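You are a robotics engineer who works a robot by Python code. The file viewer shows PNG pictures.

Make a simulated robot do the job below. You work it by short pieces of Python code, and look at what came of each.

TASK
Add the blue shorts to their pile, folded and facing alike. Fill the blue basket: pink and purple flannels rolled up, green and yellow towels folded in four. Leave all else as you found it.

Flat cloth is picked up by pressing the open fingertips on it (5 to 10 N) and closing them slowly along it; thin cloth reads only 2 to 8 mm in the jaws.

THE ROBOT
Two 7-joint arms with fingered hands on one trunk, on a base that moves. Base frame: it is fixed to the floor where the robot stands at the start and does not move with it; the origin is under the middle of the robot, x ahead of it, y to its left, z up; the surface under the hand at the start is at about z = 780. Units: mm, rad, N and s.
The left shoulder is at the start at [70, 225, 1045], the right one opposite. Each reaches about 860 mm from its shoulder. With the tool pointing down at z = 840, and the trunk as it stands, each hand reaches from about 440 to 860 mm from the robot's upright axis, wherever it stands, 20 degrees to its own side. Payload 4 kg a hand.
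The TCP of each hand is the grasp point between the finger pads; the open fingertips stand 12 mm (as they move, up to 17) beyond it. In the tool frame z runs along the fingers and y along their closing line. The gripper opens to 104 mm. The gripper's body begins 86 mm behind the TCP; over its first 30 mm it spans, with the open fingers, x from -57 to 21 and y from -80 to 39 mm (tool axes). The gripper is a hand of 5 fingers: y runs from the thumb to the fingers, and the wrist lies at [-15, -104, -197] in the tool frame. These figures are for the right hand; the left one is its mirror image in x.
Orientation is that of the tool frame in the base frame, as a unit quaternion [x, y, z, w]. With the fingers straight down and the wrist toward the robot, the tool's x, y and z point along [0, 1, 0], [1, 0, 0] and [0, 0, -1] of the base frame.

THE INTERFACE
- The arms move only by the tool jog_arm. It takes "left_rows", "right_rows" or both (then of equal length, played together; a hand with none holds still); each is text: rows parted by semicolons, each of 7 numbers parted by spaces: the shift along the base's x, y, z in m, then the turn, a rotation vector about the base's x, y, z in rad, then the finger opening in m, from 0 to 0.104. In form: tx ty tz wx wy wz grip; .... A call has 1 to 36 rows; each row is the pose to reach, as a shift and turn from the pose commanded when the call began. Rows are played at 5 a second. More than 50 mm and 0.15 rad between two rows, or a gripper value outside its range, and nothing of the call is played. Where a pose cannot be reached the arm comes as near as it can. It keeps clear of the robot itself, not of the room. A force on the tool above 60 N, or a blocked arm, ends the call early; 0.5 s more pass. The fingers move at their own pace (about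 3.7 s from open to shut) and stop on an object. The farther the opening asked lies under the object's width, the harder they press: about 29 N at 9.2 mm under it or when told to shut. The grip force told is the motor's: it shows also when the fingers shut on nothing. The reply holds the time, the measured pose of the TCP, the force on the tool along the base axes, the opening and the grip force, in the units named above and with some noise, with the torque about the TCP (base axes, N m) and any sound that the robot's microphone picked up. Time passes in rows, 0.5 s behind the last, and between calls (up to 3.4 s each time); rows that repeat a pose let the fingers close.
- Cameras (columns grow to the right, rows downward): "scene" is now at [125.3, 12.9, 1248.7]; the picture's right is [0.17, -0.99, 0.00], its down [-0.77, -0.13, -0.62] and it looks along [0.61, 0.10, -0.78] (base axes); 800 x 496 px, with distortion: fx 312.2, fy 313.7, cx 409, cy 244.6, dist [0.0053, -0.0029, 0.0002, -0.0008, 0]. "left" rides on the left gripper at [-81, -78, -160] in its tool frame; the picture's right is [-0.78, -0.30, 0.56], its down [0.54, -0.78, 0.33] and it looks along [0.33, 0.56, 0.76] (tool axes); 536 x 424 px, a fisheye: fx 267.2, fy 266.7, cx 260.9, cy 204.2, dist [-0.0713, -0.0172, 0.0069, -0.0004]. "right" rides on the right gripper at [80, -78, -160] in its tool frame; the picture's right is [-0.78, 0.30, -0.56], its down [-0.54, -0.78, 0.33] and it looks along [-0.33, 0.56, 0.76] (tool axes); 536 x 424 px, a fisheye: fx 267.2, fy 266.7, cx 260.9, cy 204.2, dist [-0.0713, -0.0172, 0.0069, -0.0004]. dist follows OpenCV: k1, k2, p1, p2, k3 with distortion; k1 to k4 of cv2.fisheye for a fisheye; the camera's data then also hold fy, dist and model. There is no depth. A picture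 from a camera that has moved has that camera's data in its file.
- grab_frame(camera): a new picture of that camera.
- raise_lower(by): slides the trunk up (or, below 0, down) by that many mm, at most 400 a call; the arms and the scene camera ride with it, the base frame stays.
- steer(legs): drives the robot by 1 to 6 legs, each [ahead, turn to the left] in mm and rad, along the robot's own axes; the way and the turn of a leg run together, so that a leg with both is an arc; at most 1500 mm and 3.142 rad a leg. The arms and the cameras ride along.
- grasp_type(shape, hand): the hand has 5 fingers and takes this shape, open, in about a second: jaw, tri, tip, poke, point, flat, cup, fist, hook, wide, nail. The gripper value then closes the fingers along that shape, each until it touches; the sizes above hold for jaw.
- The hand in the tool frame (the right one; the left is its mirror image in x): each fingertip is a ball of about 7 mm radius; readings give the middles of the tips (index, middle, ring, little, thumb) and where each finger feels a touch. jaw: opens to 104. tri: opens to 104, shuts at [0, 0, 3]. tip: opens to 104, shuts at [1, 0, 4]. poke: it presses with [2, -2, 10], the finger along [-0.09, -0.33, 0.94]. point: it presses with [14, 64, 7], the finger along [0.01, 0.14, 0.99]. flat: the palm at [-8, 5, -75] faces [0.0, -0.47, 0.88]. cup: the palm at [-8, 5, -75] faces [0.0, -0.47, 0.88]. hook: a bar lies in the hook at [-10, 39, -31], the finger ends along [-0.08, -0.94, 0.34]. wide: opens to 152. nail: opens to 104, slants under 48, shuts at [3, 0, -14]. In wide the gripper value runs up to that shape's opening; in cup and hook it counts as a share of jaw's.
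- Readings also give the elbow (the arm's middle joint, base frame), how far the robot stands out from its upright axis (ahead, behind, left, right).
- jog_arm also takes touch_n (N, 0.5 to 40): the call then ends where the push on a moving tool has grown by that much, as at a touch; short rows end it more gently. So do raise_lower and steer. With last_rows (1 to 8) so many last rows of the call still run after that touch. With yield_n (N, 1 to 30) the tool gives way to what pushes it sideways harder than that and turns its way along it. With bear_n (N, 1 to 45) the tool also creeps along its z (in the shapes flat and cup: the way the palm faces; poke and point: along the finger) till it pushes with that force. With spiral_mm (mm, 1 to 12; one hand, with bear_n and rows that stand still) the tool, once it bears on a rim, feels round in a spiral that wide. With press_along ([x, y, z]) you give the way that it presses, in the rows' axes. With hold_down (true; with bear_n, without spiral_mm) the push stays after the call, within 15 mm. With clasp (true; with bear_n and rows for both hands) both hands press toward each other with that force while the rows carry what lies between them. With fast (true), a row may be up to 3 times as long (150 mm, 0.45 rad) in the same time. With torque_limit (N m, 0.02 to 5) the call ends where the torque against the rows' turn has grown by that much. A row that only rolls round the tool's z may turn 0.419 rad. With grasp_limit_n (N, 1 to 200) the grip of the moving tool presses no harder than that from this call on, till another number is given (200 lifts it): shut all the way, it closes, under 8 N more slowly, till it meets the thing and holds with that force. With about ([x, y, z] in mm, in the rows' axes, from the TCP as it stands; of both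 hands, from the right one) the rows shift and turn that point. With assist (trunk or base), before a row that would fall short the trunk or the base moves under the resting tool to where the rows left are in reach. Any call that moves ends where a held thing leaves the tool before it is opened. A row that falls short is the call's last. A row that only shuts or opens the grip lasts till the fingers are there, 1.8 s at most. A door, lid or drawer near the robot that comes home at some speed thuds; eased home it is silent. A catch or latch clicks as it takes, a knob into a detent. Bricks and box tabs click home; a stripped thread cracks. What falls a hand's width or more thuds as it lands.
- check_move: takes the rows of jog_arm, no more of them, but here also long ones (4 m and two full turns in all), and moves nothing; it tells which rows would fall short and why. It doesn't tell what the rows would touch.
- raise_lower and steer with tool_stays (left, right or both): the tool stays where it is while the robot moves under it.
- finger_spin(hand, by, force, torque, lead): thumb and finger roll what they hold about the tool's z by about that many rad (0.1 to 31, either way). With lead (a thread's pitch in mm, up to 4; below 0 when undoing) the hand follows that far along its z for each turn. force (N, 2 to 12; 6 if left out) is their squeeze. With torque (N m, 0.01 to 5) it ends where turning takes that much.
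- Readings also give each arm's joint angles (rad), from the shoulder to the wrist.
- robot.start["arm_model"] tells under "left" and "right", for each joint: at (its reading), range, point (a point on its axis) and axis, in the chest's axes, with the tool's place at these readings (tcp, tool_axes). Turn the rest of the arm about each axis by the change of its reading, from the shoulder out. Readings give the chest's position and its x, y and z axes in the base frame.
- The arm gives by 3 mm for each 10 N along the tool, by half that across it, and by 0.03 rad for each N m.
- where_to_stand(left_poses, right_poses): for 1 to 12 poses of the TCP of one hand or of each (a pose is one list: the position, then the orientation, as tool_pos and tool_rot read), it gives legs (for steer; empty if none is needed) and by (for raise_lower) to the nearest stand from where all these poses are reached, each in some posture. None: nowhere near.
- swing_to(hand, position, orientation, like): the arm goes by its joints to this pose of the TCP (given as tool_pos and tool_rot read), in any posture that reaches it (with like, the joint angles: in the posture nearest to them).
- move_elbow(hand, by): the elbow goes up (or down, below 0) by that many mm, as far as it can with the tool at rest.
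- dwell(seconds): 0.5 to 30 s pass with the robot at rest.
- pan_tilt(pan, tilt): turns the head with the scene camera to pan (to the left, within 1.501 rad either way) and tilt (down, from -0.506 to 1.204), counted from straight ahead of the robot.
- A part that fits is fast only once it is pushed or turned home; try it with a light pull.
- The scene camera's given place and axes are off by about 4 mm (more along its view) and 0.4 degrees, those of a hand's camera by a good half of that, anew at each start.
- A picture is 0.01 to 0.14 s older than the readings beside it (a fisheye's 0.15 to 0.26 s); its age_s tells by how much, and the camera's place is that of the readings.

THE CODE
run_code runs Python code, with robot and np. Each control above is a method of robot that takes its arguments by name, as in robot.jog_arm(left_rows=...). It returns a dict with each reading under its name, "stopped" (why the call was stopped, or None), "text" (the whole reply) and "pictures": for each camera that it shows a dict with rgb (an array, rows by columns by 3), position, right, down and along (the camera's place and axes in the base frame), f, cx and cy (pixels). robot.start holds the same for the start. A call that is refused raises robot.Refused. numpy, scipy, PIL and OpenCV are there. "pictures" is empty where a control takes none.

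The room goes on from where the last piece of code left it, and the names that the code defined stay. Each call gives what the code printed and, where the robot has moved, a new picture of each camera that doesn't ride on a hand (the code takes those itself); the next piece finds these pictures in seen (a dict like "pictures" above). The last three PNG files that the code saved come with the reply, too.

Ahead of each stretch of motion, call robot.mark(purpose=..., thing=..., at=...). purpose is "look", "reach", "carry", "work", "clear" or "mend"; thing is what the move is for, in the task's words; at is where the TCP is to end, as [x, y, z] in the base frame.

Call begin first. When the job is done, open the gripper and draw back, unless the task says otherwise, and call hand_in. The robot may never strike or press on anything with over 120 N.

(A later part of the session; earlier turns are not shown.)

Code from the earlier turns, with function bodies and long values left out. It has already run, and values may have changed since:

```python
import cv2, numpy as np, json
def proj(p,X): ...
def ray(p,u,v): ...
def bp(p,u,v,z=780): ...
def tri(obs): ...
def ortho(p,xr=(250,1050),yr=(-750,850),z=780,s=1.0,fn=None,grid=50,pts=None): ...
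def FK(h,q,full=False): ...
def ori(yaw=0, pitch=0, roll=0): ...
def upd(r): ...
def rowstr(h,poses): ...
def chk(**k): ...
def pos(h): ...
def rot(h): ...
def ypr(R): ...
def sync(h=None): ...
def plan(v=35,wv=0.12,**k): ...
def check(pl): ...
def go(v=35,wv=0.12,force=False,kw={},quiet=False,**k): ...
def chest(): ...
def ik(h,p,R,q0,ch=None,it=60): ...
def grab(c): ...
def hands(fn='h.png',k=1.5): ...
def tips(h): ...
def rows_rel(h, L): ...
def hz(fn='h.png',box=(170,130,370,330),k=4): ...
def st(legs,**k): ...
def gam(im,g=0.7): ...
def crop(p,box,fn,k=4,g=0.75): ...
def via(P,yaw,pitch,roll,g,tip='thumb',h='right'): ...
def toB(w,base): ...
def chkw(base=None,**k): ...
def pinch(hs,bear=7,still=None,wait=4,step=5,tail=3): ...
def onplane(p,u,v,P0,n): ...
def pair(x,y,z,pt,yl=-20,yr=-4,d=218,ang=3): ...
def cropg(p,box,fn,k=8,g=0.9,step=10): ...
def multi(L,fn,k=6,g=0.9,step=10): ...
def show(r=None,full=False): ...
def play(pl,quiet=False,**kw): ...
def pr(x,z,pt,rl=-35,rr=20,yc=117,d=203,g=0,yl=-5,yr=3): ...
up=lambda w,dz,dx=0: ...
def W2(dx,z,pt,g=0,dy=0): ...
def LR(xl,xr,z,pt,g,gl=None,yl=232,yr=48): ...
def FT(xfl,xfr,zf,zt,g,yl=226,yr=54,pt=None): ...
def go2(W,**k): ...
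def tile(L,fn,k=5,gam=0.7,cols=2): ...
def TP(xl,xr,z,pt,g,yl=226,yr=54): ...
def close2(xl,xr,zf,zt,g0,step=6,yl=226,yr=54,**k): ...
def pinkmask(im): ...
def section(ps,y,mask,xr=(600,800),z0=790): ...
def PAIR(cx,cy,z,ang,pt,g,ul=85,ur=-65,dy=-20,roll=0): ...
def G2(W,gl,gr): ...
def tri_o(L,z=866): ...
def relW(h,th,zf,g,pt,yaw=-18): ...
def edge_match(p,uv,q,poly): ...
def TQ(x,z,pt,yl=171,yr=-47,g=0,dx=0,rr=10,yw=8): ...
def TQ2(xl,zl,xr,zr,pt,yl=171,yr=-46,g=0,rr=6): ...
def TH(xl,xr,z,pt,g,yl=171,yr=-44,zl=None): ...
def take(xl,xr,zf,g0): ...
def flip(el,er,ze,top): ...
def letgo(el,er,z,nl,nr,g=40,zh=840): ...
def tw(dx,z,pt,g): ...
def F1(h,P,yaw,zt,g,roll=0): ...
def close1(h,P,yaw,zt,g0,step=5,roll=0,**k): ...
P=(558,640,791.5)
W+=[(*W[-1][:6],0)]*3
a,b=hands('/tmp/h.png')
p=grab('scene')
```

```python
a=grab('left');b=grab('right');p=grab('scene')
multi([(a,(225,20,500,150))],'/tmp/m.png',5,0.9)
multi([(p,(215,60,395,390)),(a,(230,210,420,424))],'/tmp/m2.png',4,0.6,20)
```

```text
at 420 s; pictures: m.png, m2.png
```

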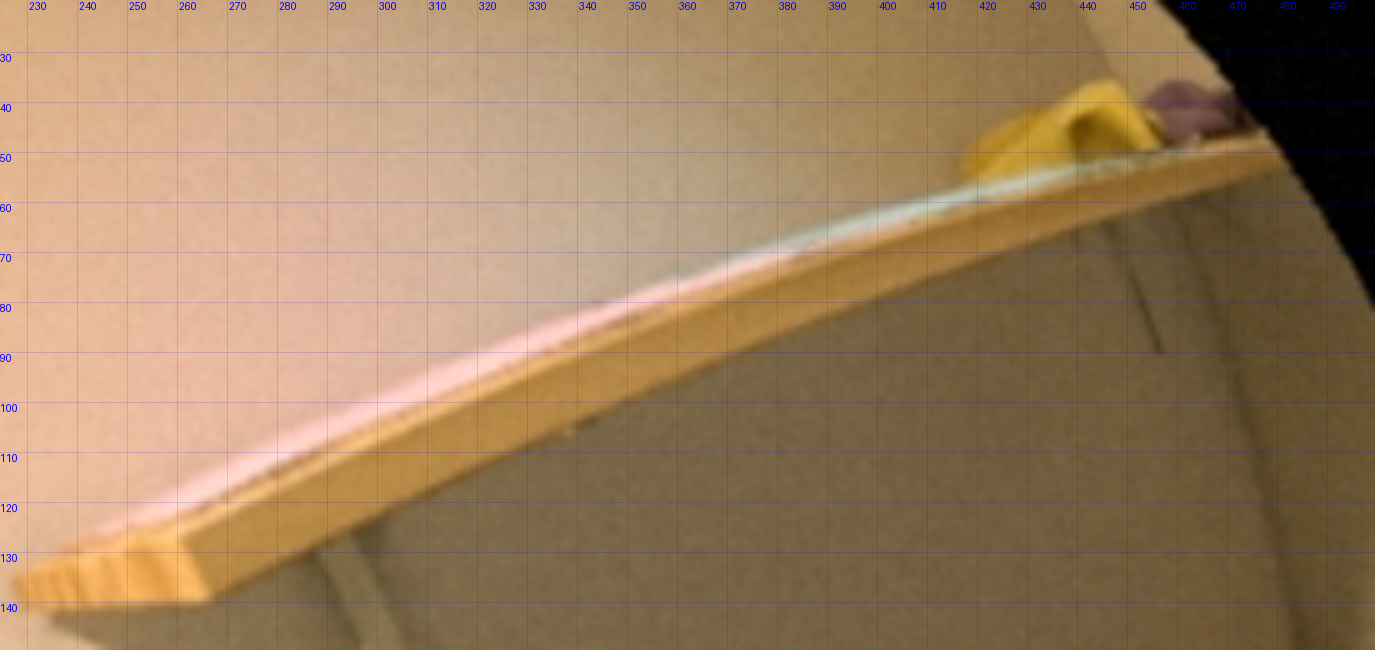

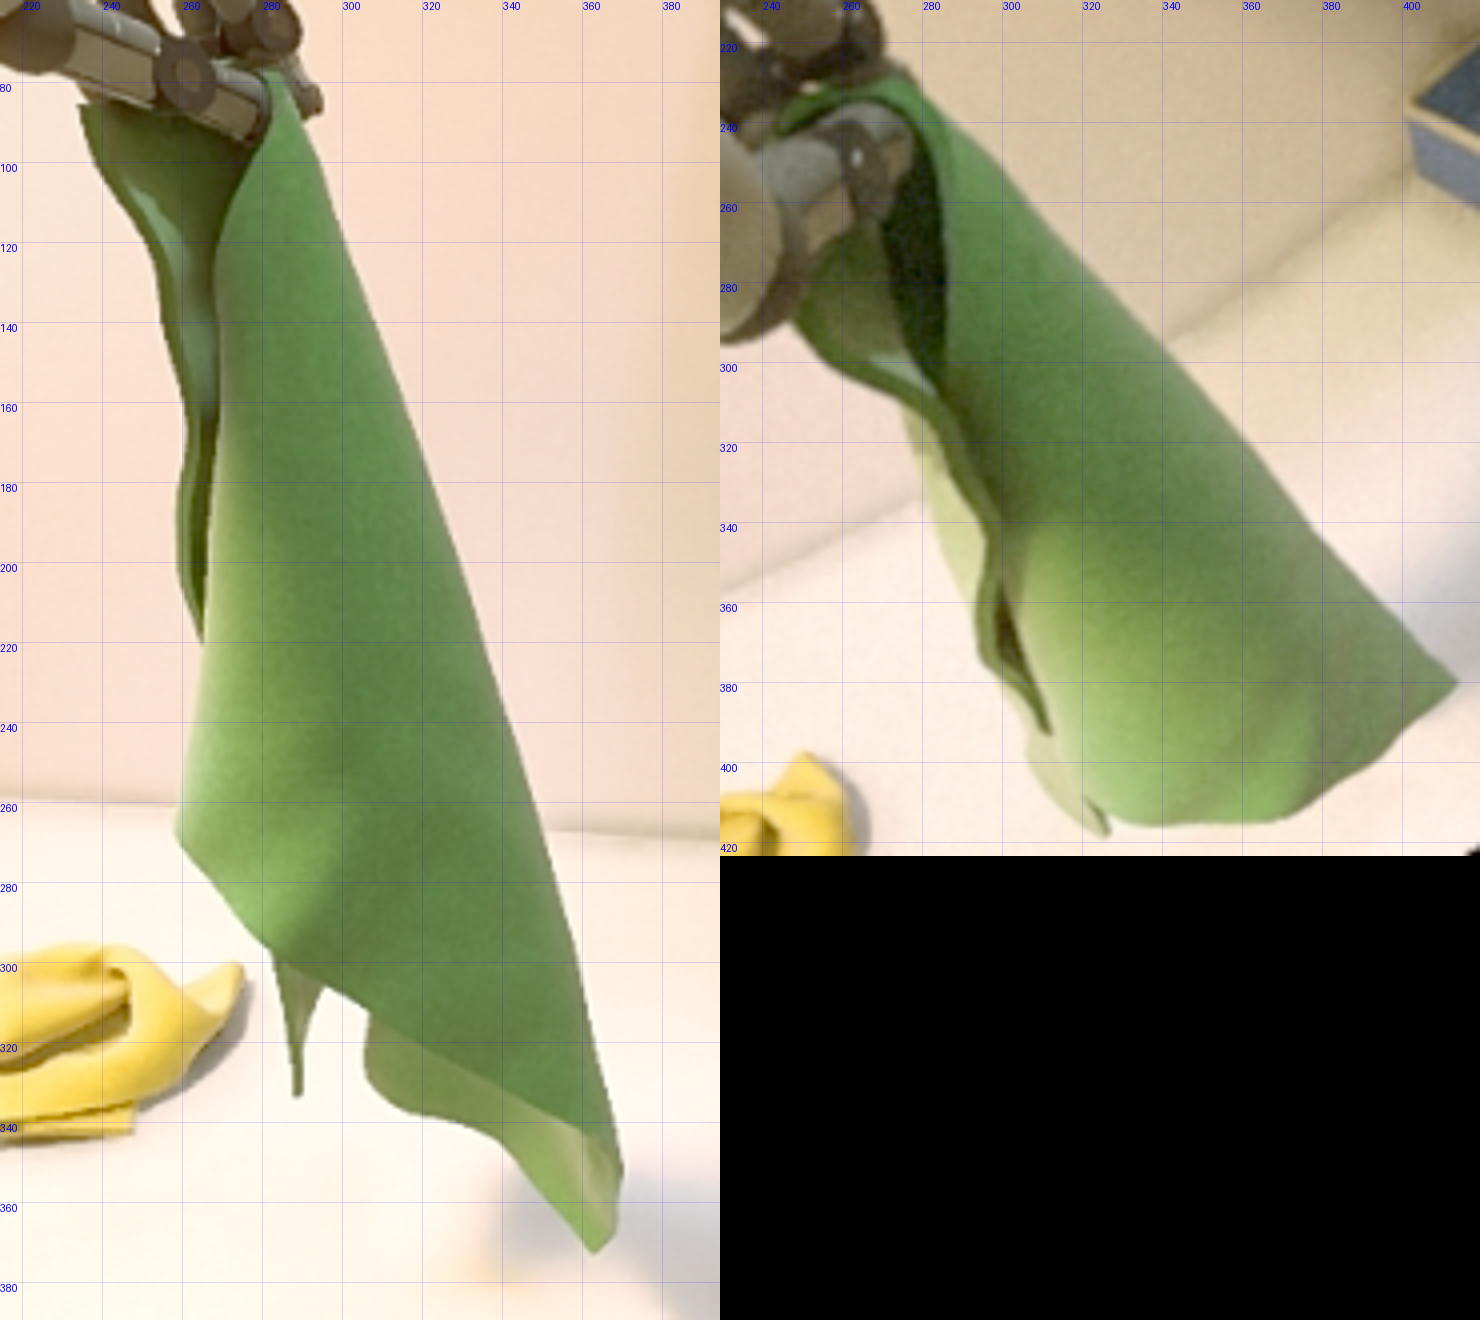

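```python
print(pos('left'))
Cn=tri([(p,289,333),(a,326,418)]);Bt=tri([(p,363,373),(a,414,380)]);print(Cn,Bt)
print(np.linalg.norm(Cn[0]-pos('left')),np.linalg.norm(Bt[0]-pos('left')))
for x in (540,560,580,600): 
    q=onplane(p,259,268,[x,0,0],[1,0,0]) if True else None
    print(q.round(0),np.linalg.norm(q-pos('left')).round(),proj(a,q).round())
multi([(b,(0,0,140,260))],'/tmp/m.png',4,0.6,20)
```

```text
[ 590.6  209.2 1267.8]
(array([599.2, 269.2, 898.9]), [[1.4, -0.8], [-0.5, 1.1]]) (array([554.5, 116. , 896.8]), [[8.1, -8.1], [-1.6, 8.0]])
373.84645243736094 384.2270812943825
[ 540.  249. 1068.] 210.0 [321. 415.]
[ 560.  265. 1054.] 223.0 [307. 413.]
[ 580.  280. 1040.] 239.0 [295. 410.]
[ 600.  296. 1026.] 258.0 [284. 407.]
at 420 s; pictures: m.png
```

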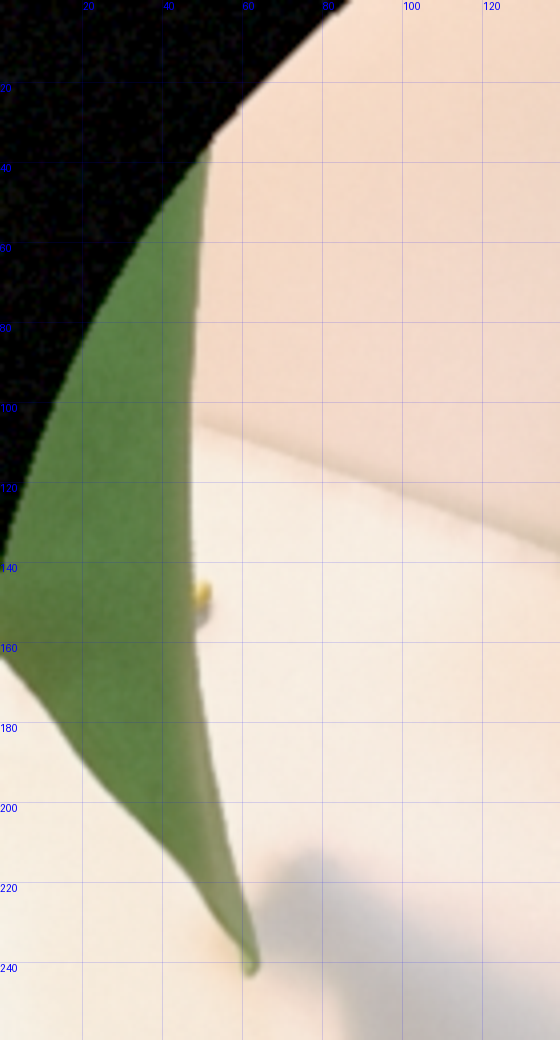

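```python
robot.mark(purpose='reach',thing='green towel second corner',at=[500,-30,1050])
r=go(v=20,wv=0.07,left=[(610,90,1375,14,38,-16,0)],right=[(520,-30,1050,-28,0,62,44)])
r=upd(robot.dwell(seconds=1.5))
a,b=hands('/tmp/h.png');p=grab('scene')
```

```text
CHECK: right hand would fall short: row 9, 10, 11, 12, 13 (row 9: joint 4 at its end (1 is at the shoulder); short by 5.0 mm and 0.035 rad; the last pose is in reach with the trunk moved by -100.0 mm; with assist the robot looks for a place from which the rows are in reach)
Traceback (most recent call last):
  File "code146", line 2, in <module>
    r=go(v=20,wv=0.07,left=[(610,90,1375,14,38,-16,0)],right=[(520,-30,1050,-28,0,62,44)])
  File "code5", line 67, in go
    if not force: raise RuntimeError('not reachable')
                  ^^^^^^^^^^^^^^^^^^^^^^^^^^^^^^^^^^^
RuntimeError: not reachable
at 420 s; pictures: scene
```

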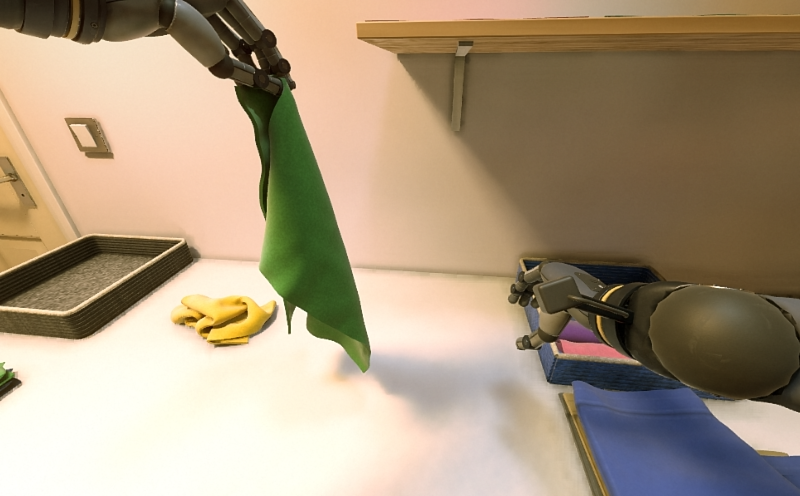

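```python
robot.mark(purpose='reach',thing='green towel second corner',at=[515,75,1050])
r=go(v=20,wv=0.07,left=[(610,165,1325,1,38,-16,0),(630,120,1375,14,38,-16,0)],right=[(525,-30,1020,-10,10,42,46),(515,75,1050,-28,0,62,44)])
r=upd(robot.dwell(seconds=1.5))
a,b=hands('/tmp/h.png');p=grab('scene')
```

```text
CHECK: right hand would fall short: row 6, 7, 8 (row 6: joint 4 at its end (1 is at the shoulder); short by 13.0 mm and 0.07 rad; another posture of the arm reaches the last pose; with assist the robot looks for a place from which the rows are in reach)
Traceback (most recent call last):
  File "code147", line 2, in <module>
    r=go(v=20,wv=0.07,left=[(610,165,1325,1,38,-16,0),(630,120,1375,14,38,-16,0)],right=[(525,-30,1020,-10,10,42,46),(515,75,1050,-28,0,62,44)])
  File "code5", line 67, in go
    if not force: raise RuntimeError('not reachable')
                  ^^^^^^^^^^^^^^^^^^^^^^^^^^^^^^^^^^^
RuntimeError: not reachable
at 420 s; pictures: scene
```

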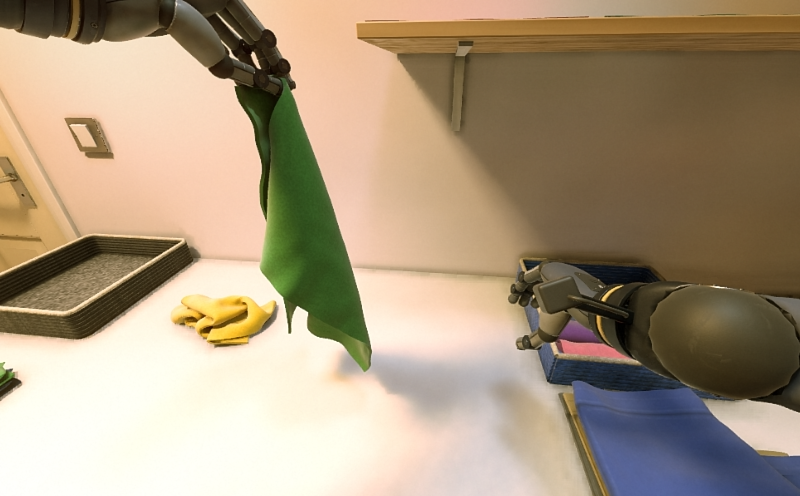

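```python
robot.mark(purpose='reach',thing='green towel second corner',at=[550,80,1050])
r=go(v=20,wv=0.07,left=[(635,170,1325,1,38,-16,0),(670,125,1375,14,38,-16,0)],right=[(562,0,1020,-12,10,42,46),(550,80,1050,-28,0,62,44)])
r=upd(robot.dwell(seconds=1.5))
a,b=hands('/tmp/h.png');p=grab('scene')
```

```text
left [669.6, 123.9, 1375.5] ypr [14.0, 38.0, -15.0] w 1.9 gf 29.0 F [-0.7, 0.1, -0.9] elb [326.0, 365.0, 1289.0] q [2.5, 0.48, -1.57, 1.37, 1.27, -1.3, 1.14]
right [550.6, 79.8, 1050.5] ypr [-28.0, 0.0, 62.0] w 45.0 gf 0.0 F [0.6, -1.6, -0.9] elb [489.0, -317.0, 1100.0] q [1.73, 0.38, -1.38, 2.33, 0.66, -1.67, 2.78]
t 423.1 base [93.6, -4.7, 0.051] chest z 1046.4
at 425 s; pictures: scene, h.png
```

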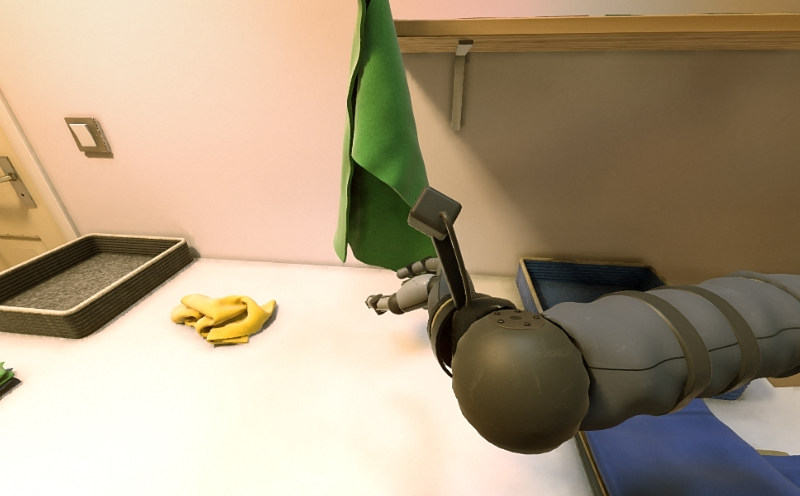

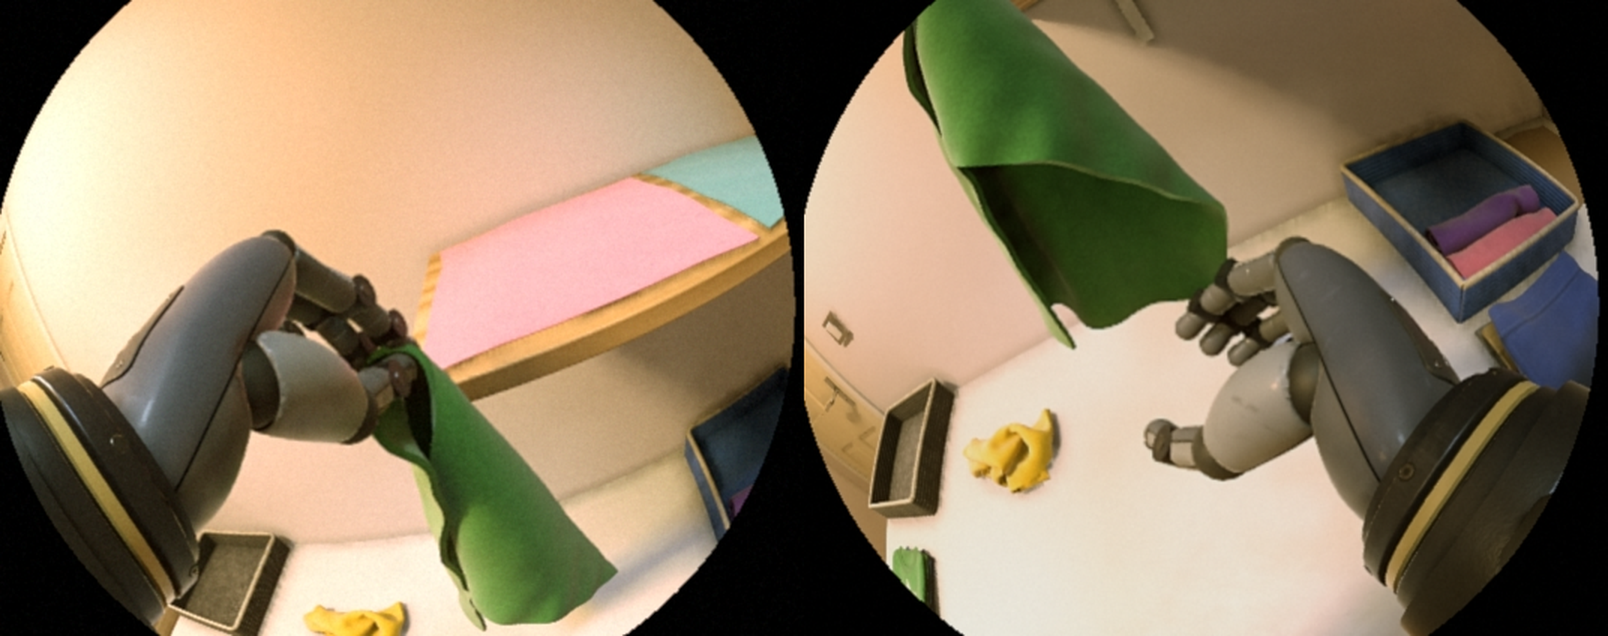

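```python
a=grab('left');b=grab('right');p=grab('scene')
multi([(p,(320,190,390,280)),(b,(130,160,220,250))],'/tmp/m.png',9,0.6)
```

```text
at 428 s; pictures: m.png
```

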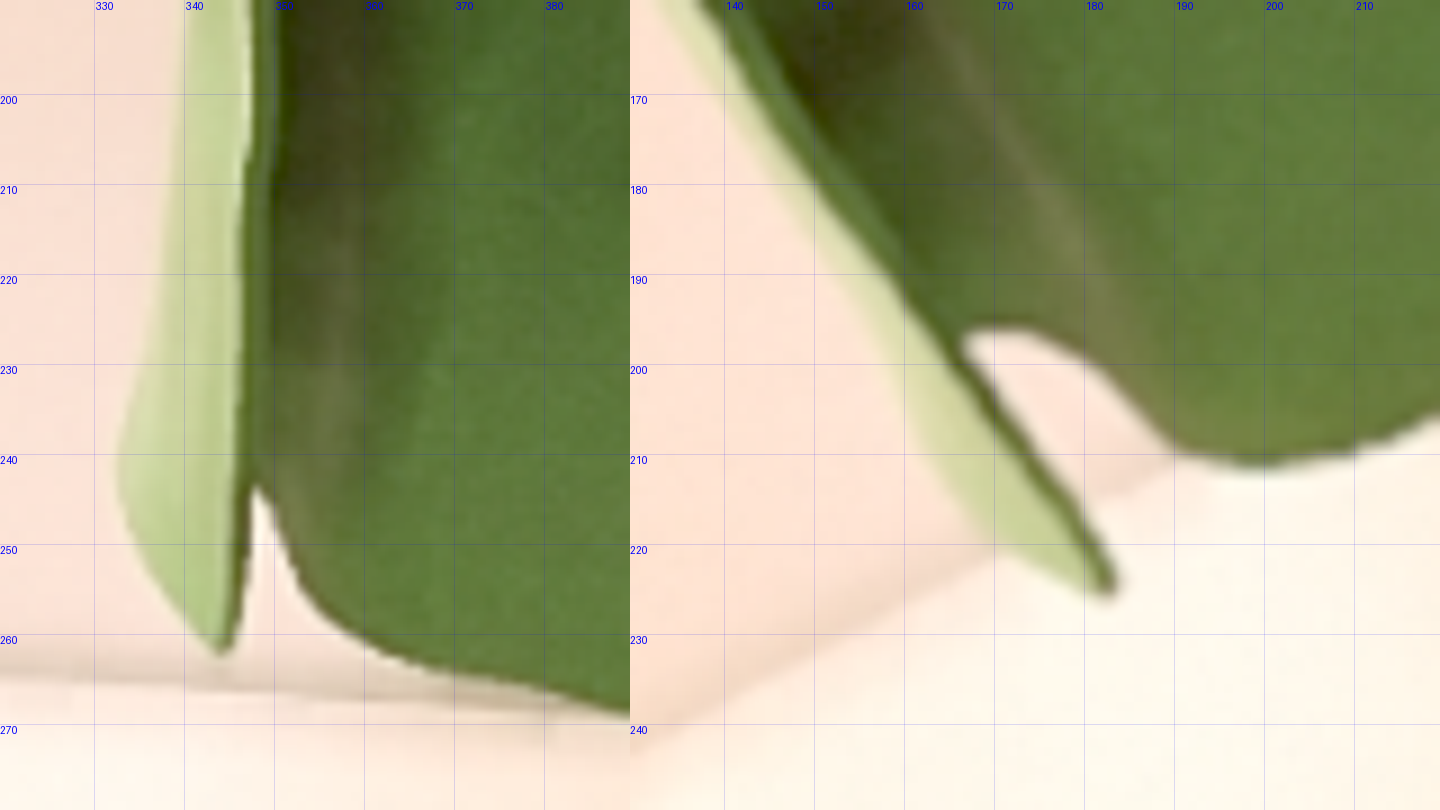

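```python
multi([(a,(285,370,355,424))],'/tmp/m.png',14,0.7)
print(b['position'],p['position'],a['position'])
C=tri([(p,344.5,262),(b,182.5,226)]);print(C,proj(a,C[0]))
```

```text
[ 433.    27.2 1195.2] [ 235.3   10.  1284.7] [ 513.1   49.9 1464.7]
(array([ 655.4,  181.1, 1013.9]), [[-0.5, -1.2], [1.4, 1.0]]) [325.66180313 416.81433036]
at 428 s; pictures: m.png
```

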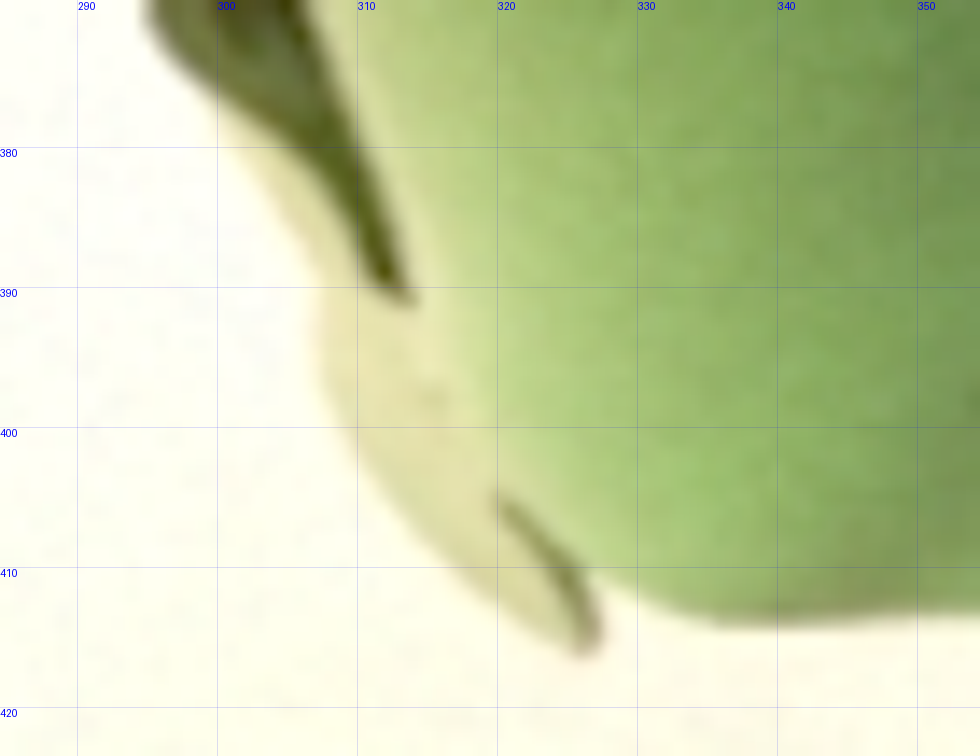

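```python
E=tri([(p,333,242),(a,307.5,395)]);print(E)
E2=tri([(p,338,255),(a,314,407.5),(b,168,219)]);print(E2)
print(edge_match(p,(347,240),b,[(183,225),(166,198),(150,177)]),edge_match(p,(348.5,215),b,[(183,225),(166,198),(150,177),(135,155)]))
```

```text
(array([ 712.3,  220.8, 1015.8]), [[0.2, 0.0], [-0.2, 0.0]])
(array([ 680.2,  204.5, 1013.6]), [[-2.2, -2.5], [0.4, 0.3], [3.5, 0.9]])
(array([ 654. ,  171.6, 1054.2]), np.float64(0.2)) (array([ 646.5,  162.2, 1100.6]), np.float64(0.2))
at 428 s; pictures: none, as the robot has not moved
```

```python
w=(669,190,1036,-42,0,66,38); zt=ori(*w[3:6]).apply([0,0,1])
robot.mark(purpose='reach',thing='green towel second corner',at=list(w[:3]))
r=go(v=[30,13],right=[(*(np.array(w[:3])-zt*55),*w[3:]),w])
a=grab('left');b=grab('right');p=grab('scene');tile([(b,(170,160,350,330)),(p,(290,170,430,310)),(a,(260,320,400,424))],'/tmp/m.png',k=4,gam=0.6,cols=3)
```

```text
left [669.8, 124.5, 1375.4] ypr [14.0, 38.0, -15.0] w 1.9 gf 29.1 F [-0.7, -2.0, -1.4] elb [326.0, 366.0, 1290.0] q [2.5, 0.48, -1.57, 1.38, 1.27, -1.3, 1.14]
right [668.4, 190.3, 1036.1] ypr [-42.0, 0.0, 66.0] w 37.8 gf 0.1 F [1.2, -2.4, -1.9] elb [502.0, -186.0, 1073.0] q [1.64, -0.02, -1.47, 1.68, 0.4, -1.63, 2.81]
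t 430.4 base [93.6, -4.7, 0.051] chest z 1048.0
at 431 s; pictures: scene
```

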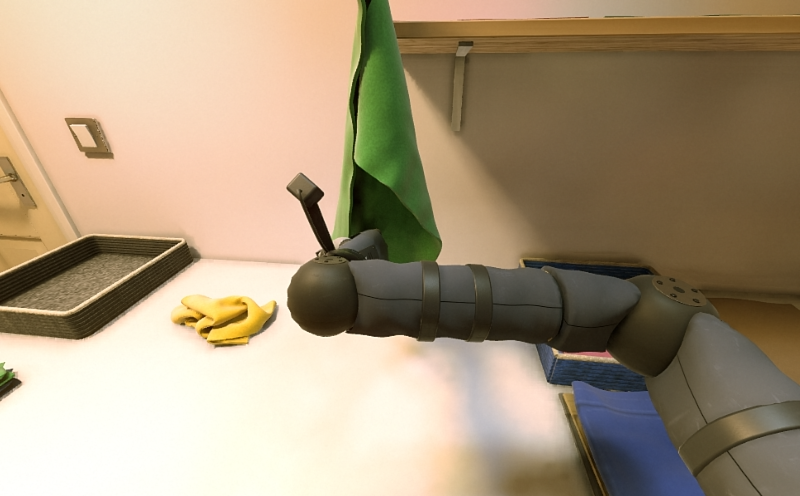

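```python
a=grab('left');b=grab('right');tile([(b,(170,160,350,330)),(a,(260,320,400,424))],'/tmp/m2.png',k=4,gam=0.6,cols=2)
```

```text
at 432 s; pictures: m2.png
```

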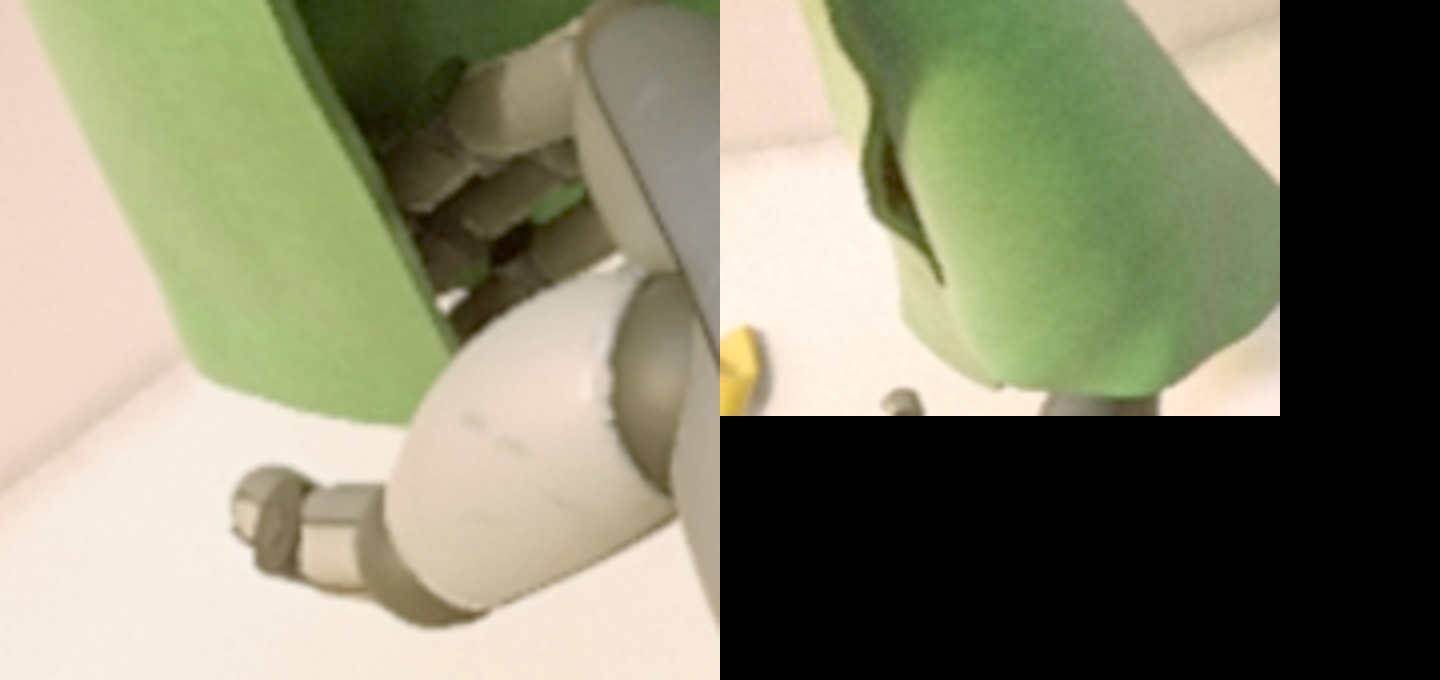

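```python
robot.mark(purpose='work',thing='green towel second corner',at=[669,190,1036])
r=play({'right':rows_rel('right',[(1,-1,0,28),(2,-2,0,18),(2.5,-2.5,0,8),(3,-3,0,0),(3,-3,0,0),(3,-3,0,0),(3,-3,0,0)])})
b=grab('right');tile([(b,(170,160,350,330))],'/tmp/m2.png',k=3,gam=0.6,cols=1)
if r['right_finger_force']>20 and not r['stopped']:
    robot.mark(purpose='work',thing='green towel',at=[650,-60,1190])
    r=go(v=32,wv=0.12,left=[(690,160,1335,14,33,-16,0),(680,225,1265,10,27,-14,0),(655,265,1190,8,20,-12,0)],right=[(615,110,1055,-28,5,52,0),(615,10,1110,-10,10,32,0),(650,-55,1190,8,15,12,0)])
    a,b=hands('/tmp/h.png');p=grab('scene')
```

```text
left [669.8, 124.5, 1375.1] ypr [14.0, 38.0, -15.0] w 1.9 gf 29.1 F [-0.7, -1.8, -1.9] elb [326.0, 366.0, 1290.0] q [2.5, 0.48, -1.57, 1.38, 1.27, -1.3, 1.14]
right [671.6, 187.7, 1035.1] ypr [-42.0, 0.0, 66.0] w 2.5 gf 28.9 F [0.0, -2.4, -0.6] elb [503.0, -189.0, 1072.0] q [1.64, -0.01, -1.47, 1.68, 0.4, -1.62, 2.8]
t 434.2 base [93.6, -4.7, 0.051] chest z 1048.0
left [655.4, 265.7, 1189.5] ypr [8.0, 20.0, -12.0] w 1.9 gf 28.6 F [0.0, 1.9, 0.4] elb [291.0, 489.0, 1185.0] q [2.31, 0.96, -1.63, 1.73, 1.44, -1.26, 0.96]
right [650.1, -55.3, 1190.2] ypr [8.0, 15.0, 12.0] w 0.0 gf 29.4 F [0.6, 0.8, -0.8] elb [436.0, -382.0, 1179.0] q [2.02, 0.59, -1.2, 1.67, 1.34, -1.51, 1.07]
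t 437.0 base [93.6, -4.7, 0.051] chest z 1047.3
at 438 s; pictures: scene, m2.png, h.png
```

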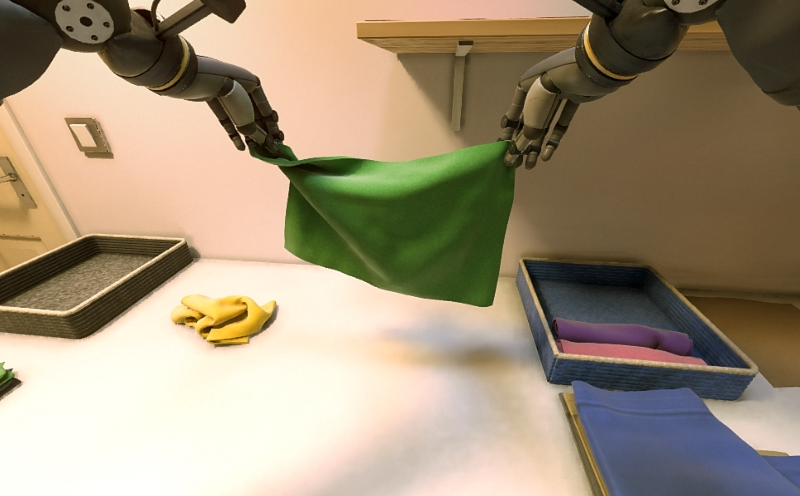

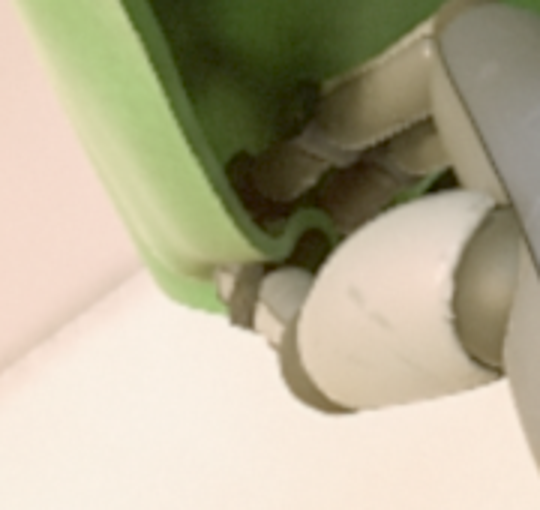

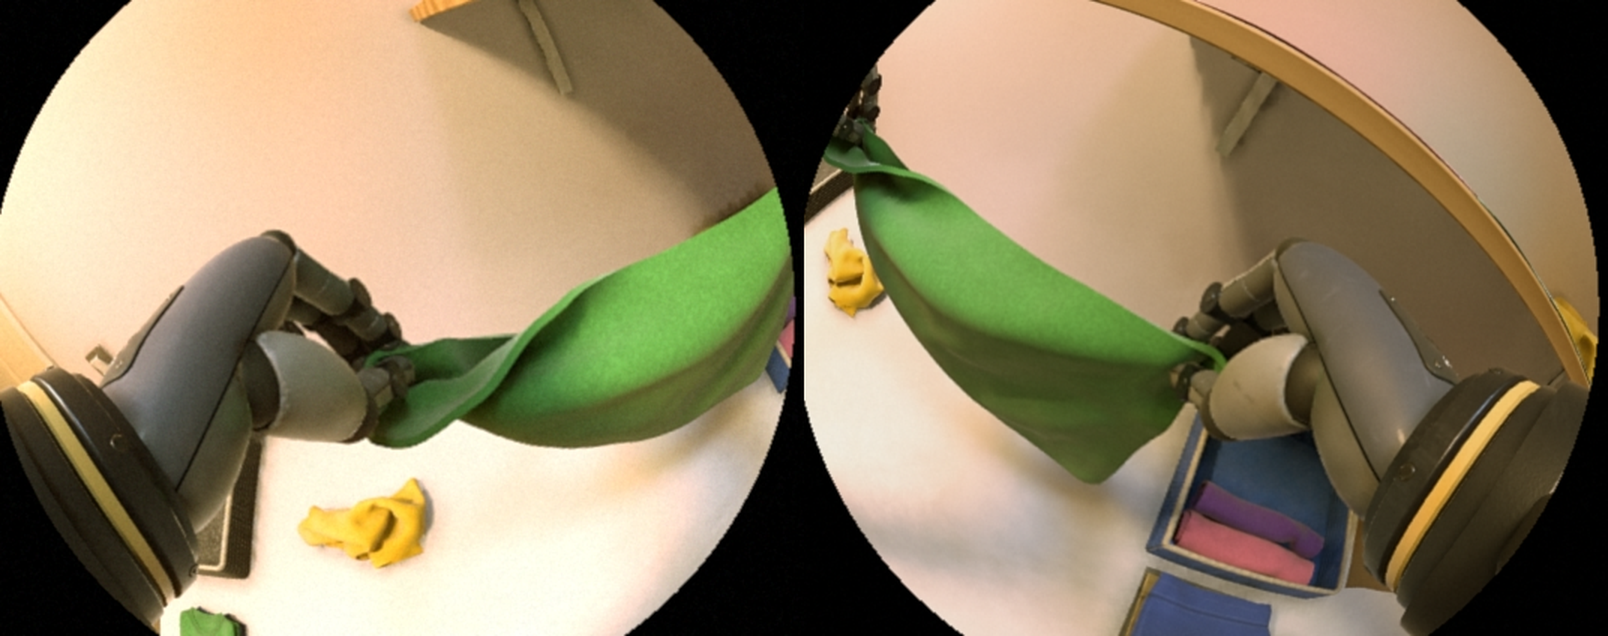

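```python
robot.mark(purpose='work',thing='green towel',at=[640,50,1375])
r=go(v=[34,34],wv=0.12,left=[(640,235,1100,8,12,-25,0),(622,140,1050,5,8,-40,0)],right=[(645,-10,1300,4,20,24,0),(640,50,1375,0,22,32,0)])
robot.mark(purpose='reach',thing='green towel first corner',at=[600,250,1060])
r=go(v=[1.5,10,22],wv=0.1,left=[(622,144,1051,5,8,-41,26),(620,175,1062,3,6,-48,40),(600,250,1065,-5,0,-64,42)])
r=upd(robot.dwell(seconds=1.0))
a,b=hands('/tmp/h.png');p=grab('scene')
```

```text
left [621.7, 138.9, 1054.1] ypr [5.0, 8.0, -41.0] w 1.9 gf 28.9 F [0.5, -0.1, 8.8] elb [298.0, 509.0, 1124.0] q [2.04, 1.06, -1.68, 2.07, 1.41, -0.8, 1.43]
right [639.9, 50.8, 1372.5] ypr [0.0, 22.0, 32.0] w 0.0 gf 28.9 F [-0.4, 1.4, -8.8] elb [421.0, -276.0, 1263.0] q [2.27, 0.24, -1.12, 1.16, 1.33, -1.43, 1.17]
t 439.9 base [93.6, -4.7, 0.051] chest z 1046.9
left [599.5, 251.5, 1064.3] ypr [-5.0, -0.0, -63.0] w 40.0 gf 0.0 F [-1.5, 1.7, -0.6] elb [228.0, 544.0, 1064.0] q [1.74, 1.35, -1.48, 1.79, 2.4, -0.82, 0.51]
right [640.0, 49.8, 1374.8] ypr [-0.0, 22.0, 32.0] w 0.0 gf 28.8 F [0.3, -1.0, -0.9] elb [420.0, -276.0, 1263.0] q [2.27, 0.24, -1.11, 1.15, 1.33, -1.42, 1.17]
t 444.2 base [93.6, -4.7, 0.051] chest z 1046.9
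at 446 s; pictures: scene, h.png
```

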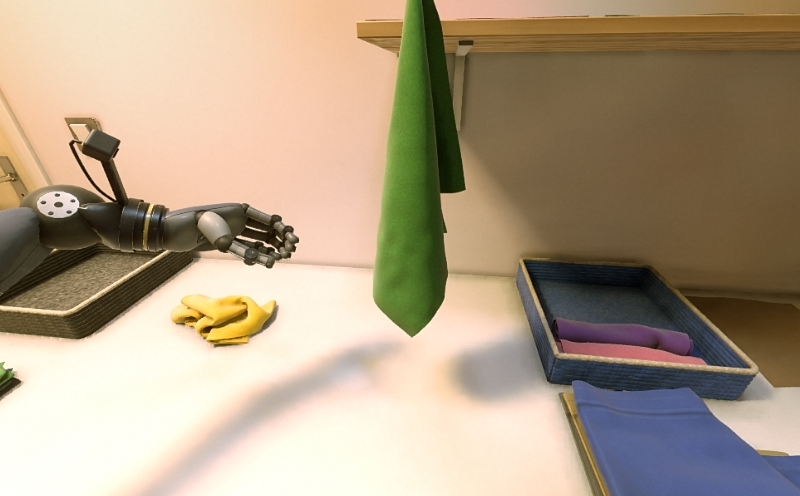

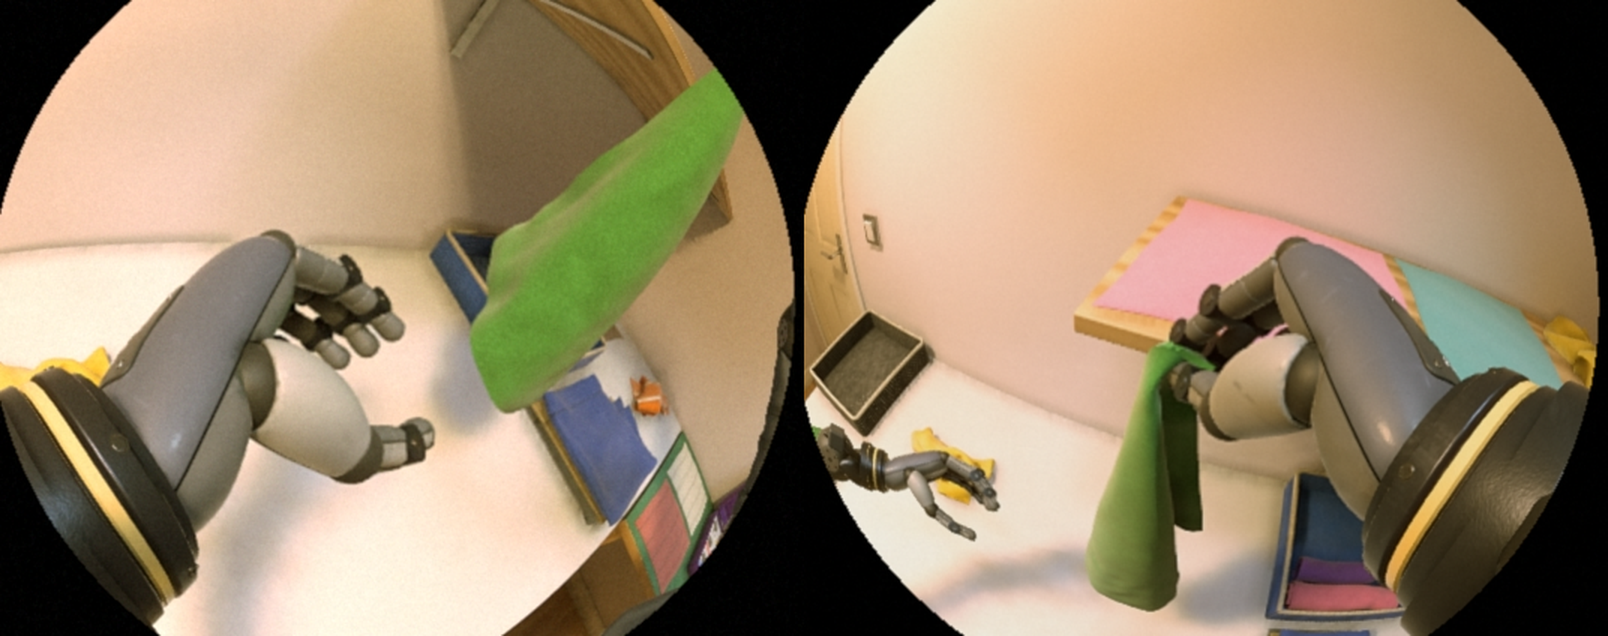

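```python
robot.mark(purpose='work',thing='green towel',at=[615,50,1380])
r=go(v=20,wv=0.1,right=[(625,50,1378,45,10,22,0),(615,50,1380,95,5,10,0)])
r=upd(robot.dwell(seconds=2.0))
a,b=hands('/tmp/h.png');p=grab('scene')
```

```text
CHECK: right hand would fall short: row 8, 9, 10, 11, 12, 13, 14, 15, 16, 17 (row 8: joint 4 at its end (1 is at the shoulder); short by 2.0 mm and 0.105 rad; the last pose is in reach with the trunk moved by 250.0 mm; with assist the robot looks for a place from which the rows are in reach)
Traceback (most recent call last):
  File "code156", line 2, in <module>
    r=go(v=20,wv=0.1,right=[(625,50,1378,45,10,22,0),(615,50,1380,95,5,10,0)])
  File "code5", line 67, in go
    if not force: raise RuntimeError('not reachable')
                  ^^^^^^^^^^^^^^^^^^^^^^^^^^^^^^^^^^^
RuntimeError: not reachable
at 446 s; pictures: scene
```

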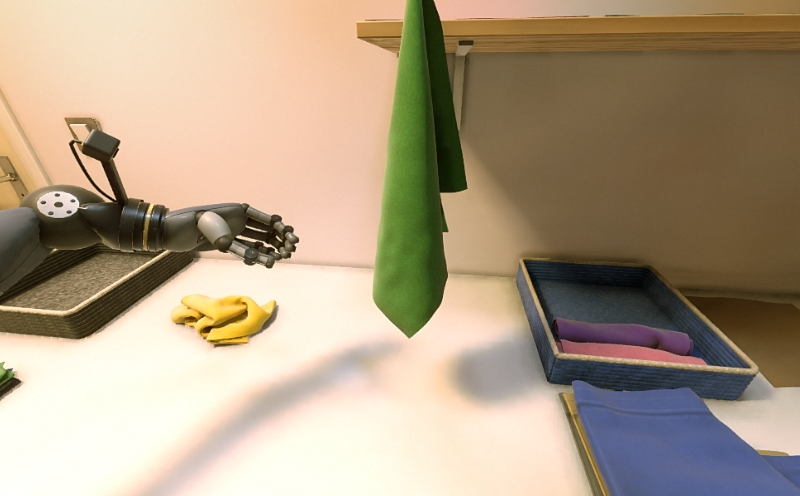

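```python
a=grab('left');b=grab('right');p=grab('scene')
multi([(b,(180,220,290,420)),(p,(360,150,480,350))],'/tmp/m.png',6,0.55)
multi([(a,(300,120,440,290))],'/tmp/m2.png',6,0.7)
print(b['position'],a['position'])
```

```text
[ 501.4   34.8 1510.4] [ 531.8  364.2 1207.7]
at 450 s; pictures: m.png, m2.png
```

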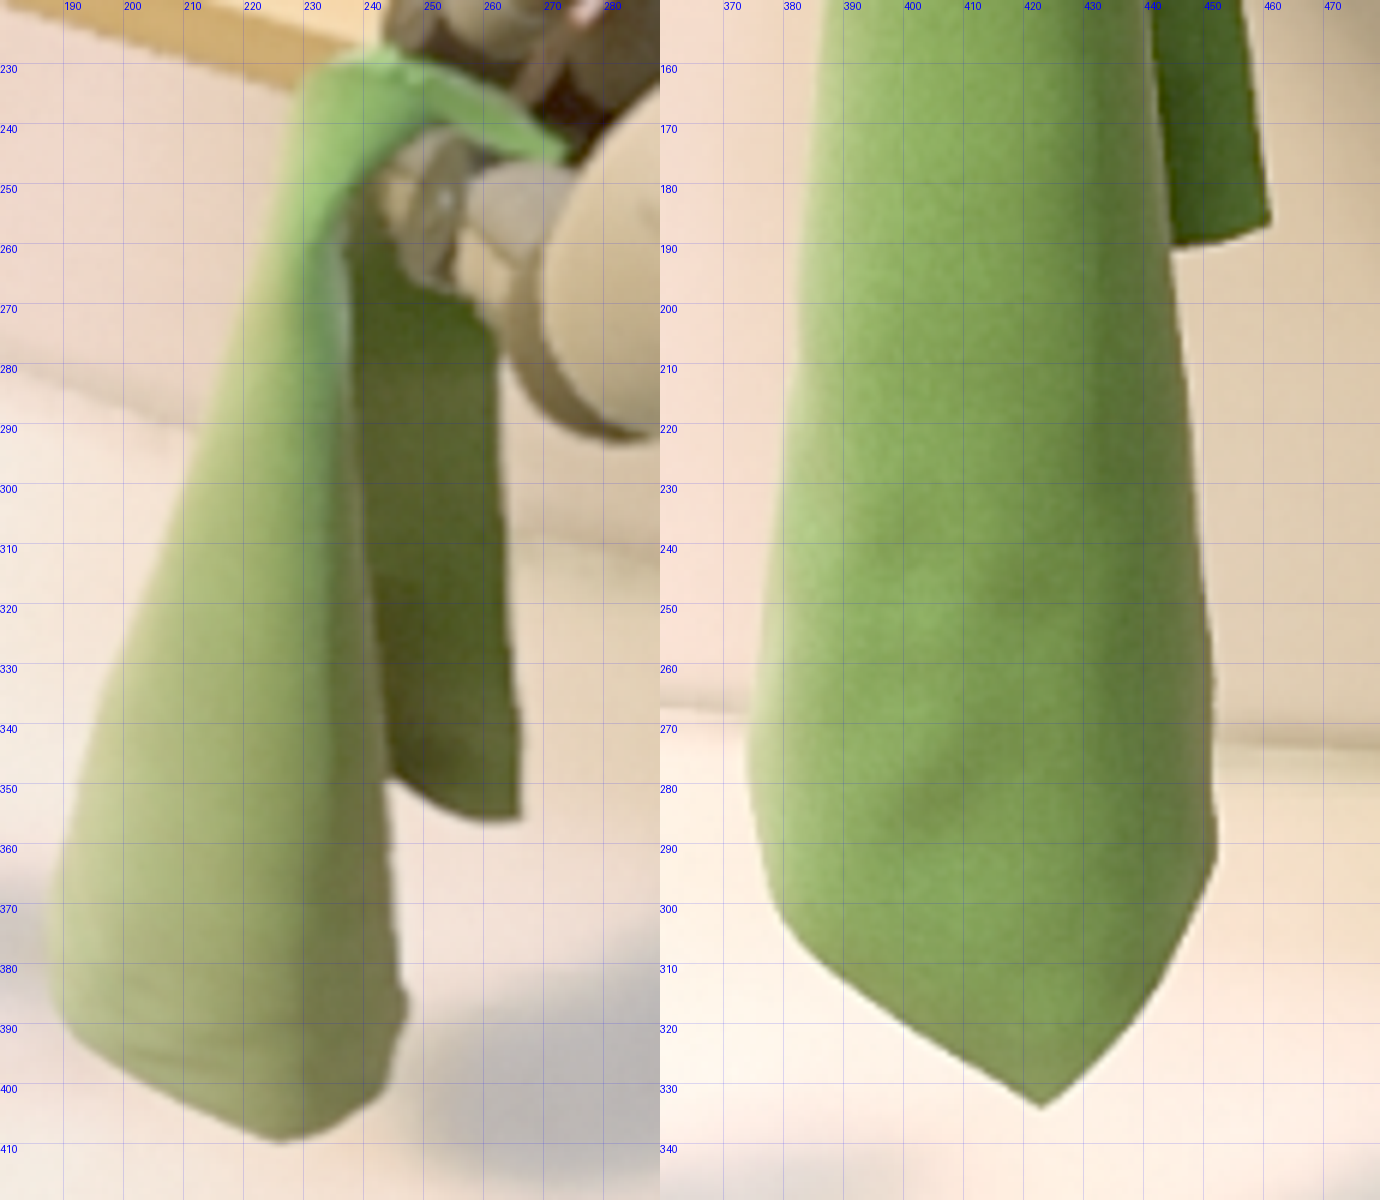

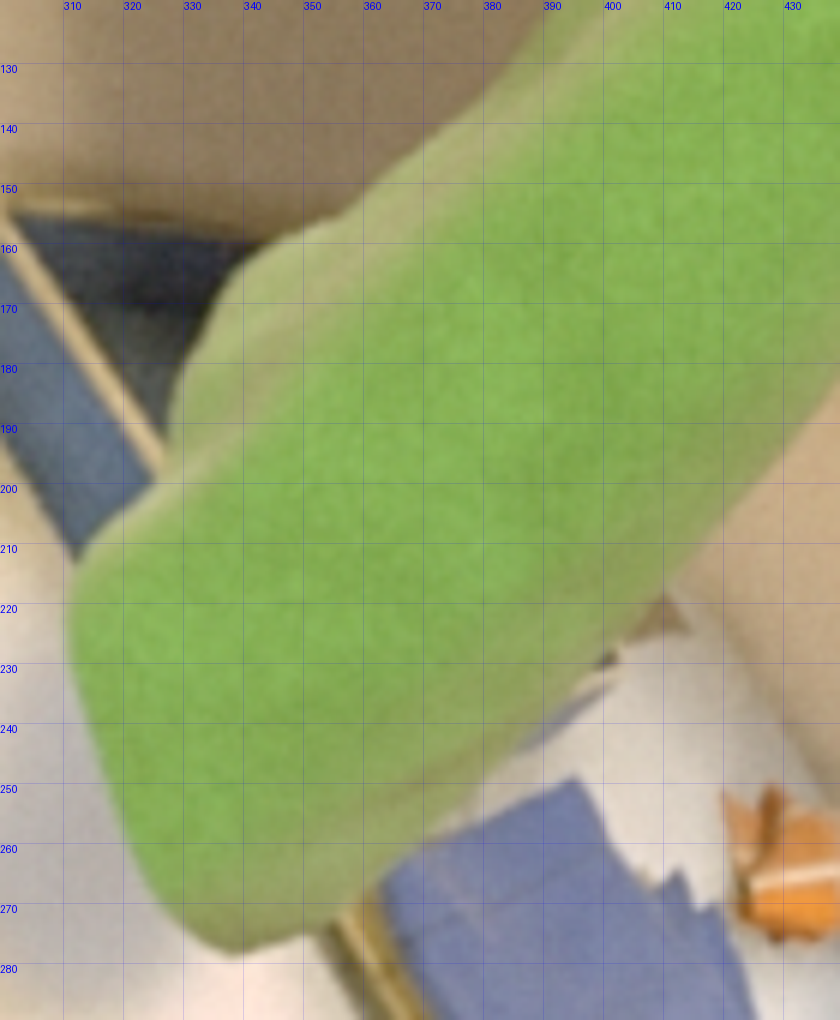

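```python
R_=pos('right')
for n,L in dict(tip=[(p,423,334),(b,226,409)],D=[(p,460,187),(b,265,356)],rs=[(p,451,291),(b,247,387)],ls=[(p,376,292),(b,189,385)]).items():
    q=tri(L);print(n,q,np.linalg.norm(q[0]-R_).round(),proj(a,q[0]).round())
print(tri([(p,423,334),(a,338,278)]))
```

```text
tip (array([591.8,  37.9, 934.5]), [[2.3, 0.0], [-1.7, -0.4]]) 443.0 [339. 280.]
D (array([ 663.3,    5. , 1146.2]), [[-2.4, 0.1], [2.2, 0.5]]) 234.0 [417. 155.]
rs (array([652.3,   6.9, 974.7]), [[-2.5, -0.1], [1.9, 0.5]]) 403.0 [349. 233.]
ls (array([606.8, 116.2, 994.5]), [[0.1, -0.0], [-0.0, -0.0]]) 387.0 [326. 262.]
(array([593.6,  40.6, 934.9]), [[0.6, -1.1], [-0.4, 1.1]])
at 450 s; pictures: none, as the robot has not moved
```

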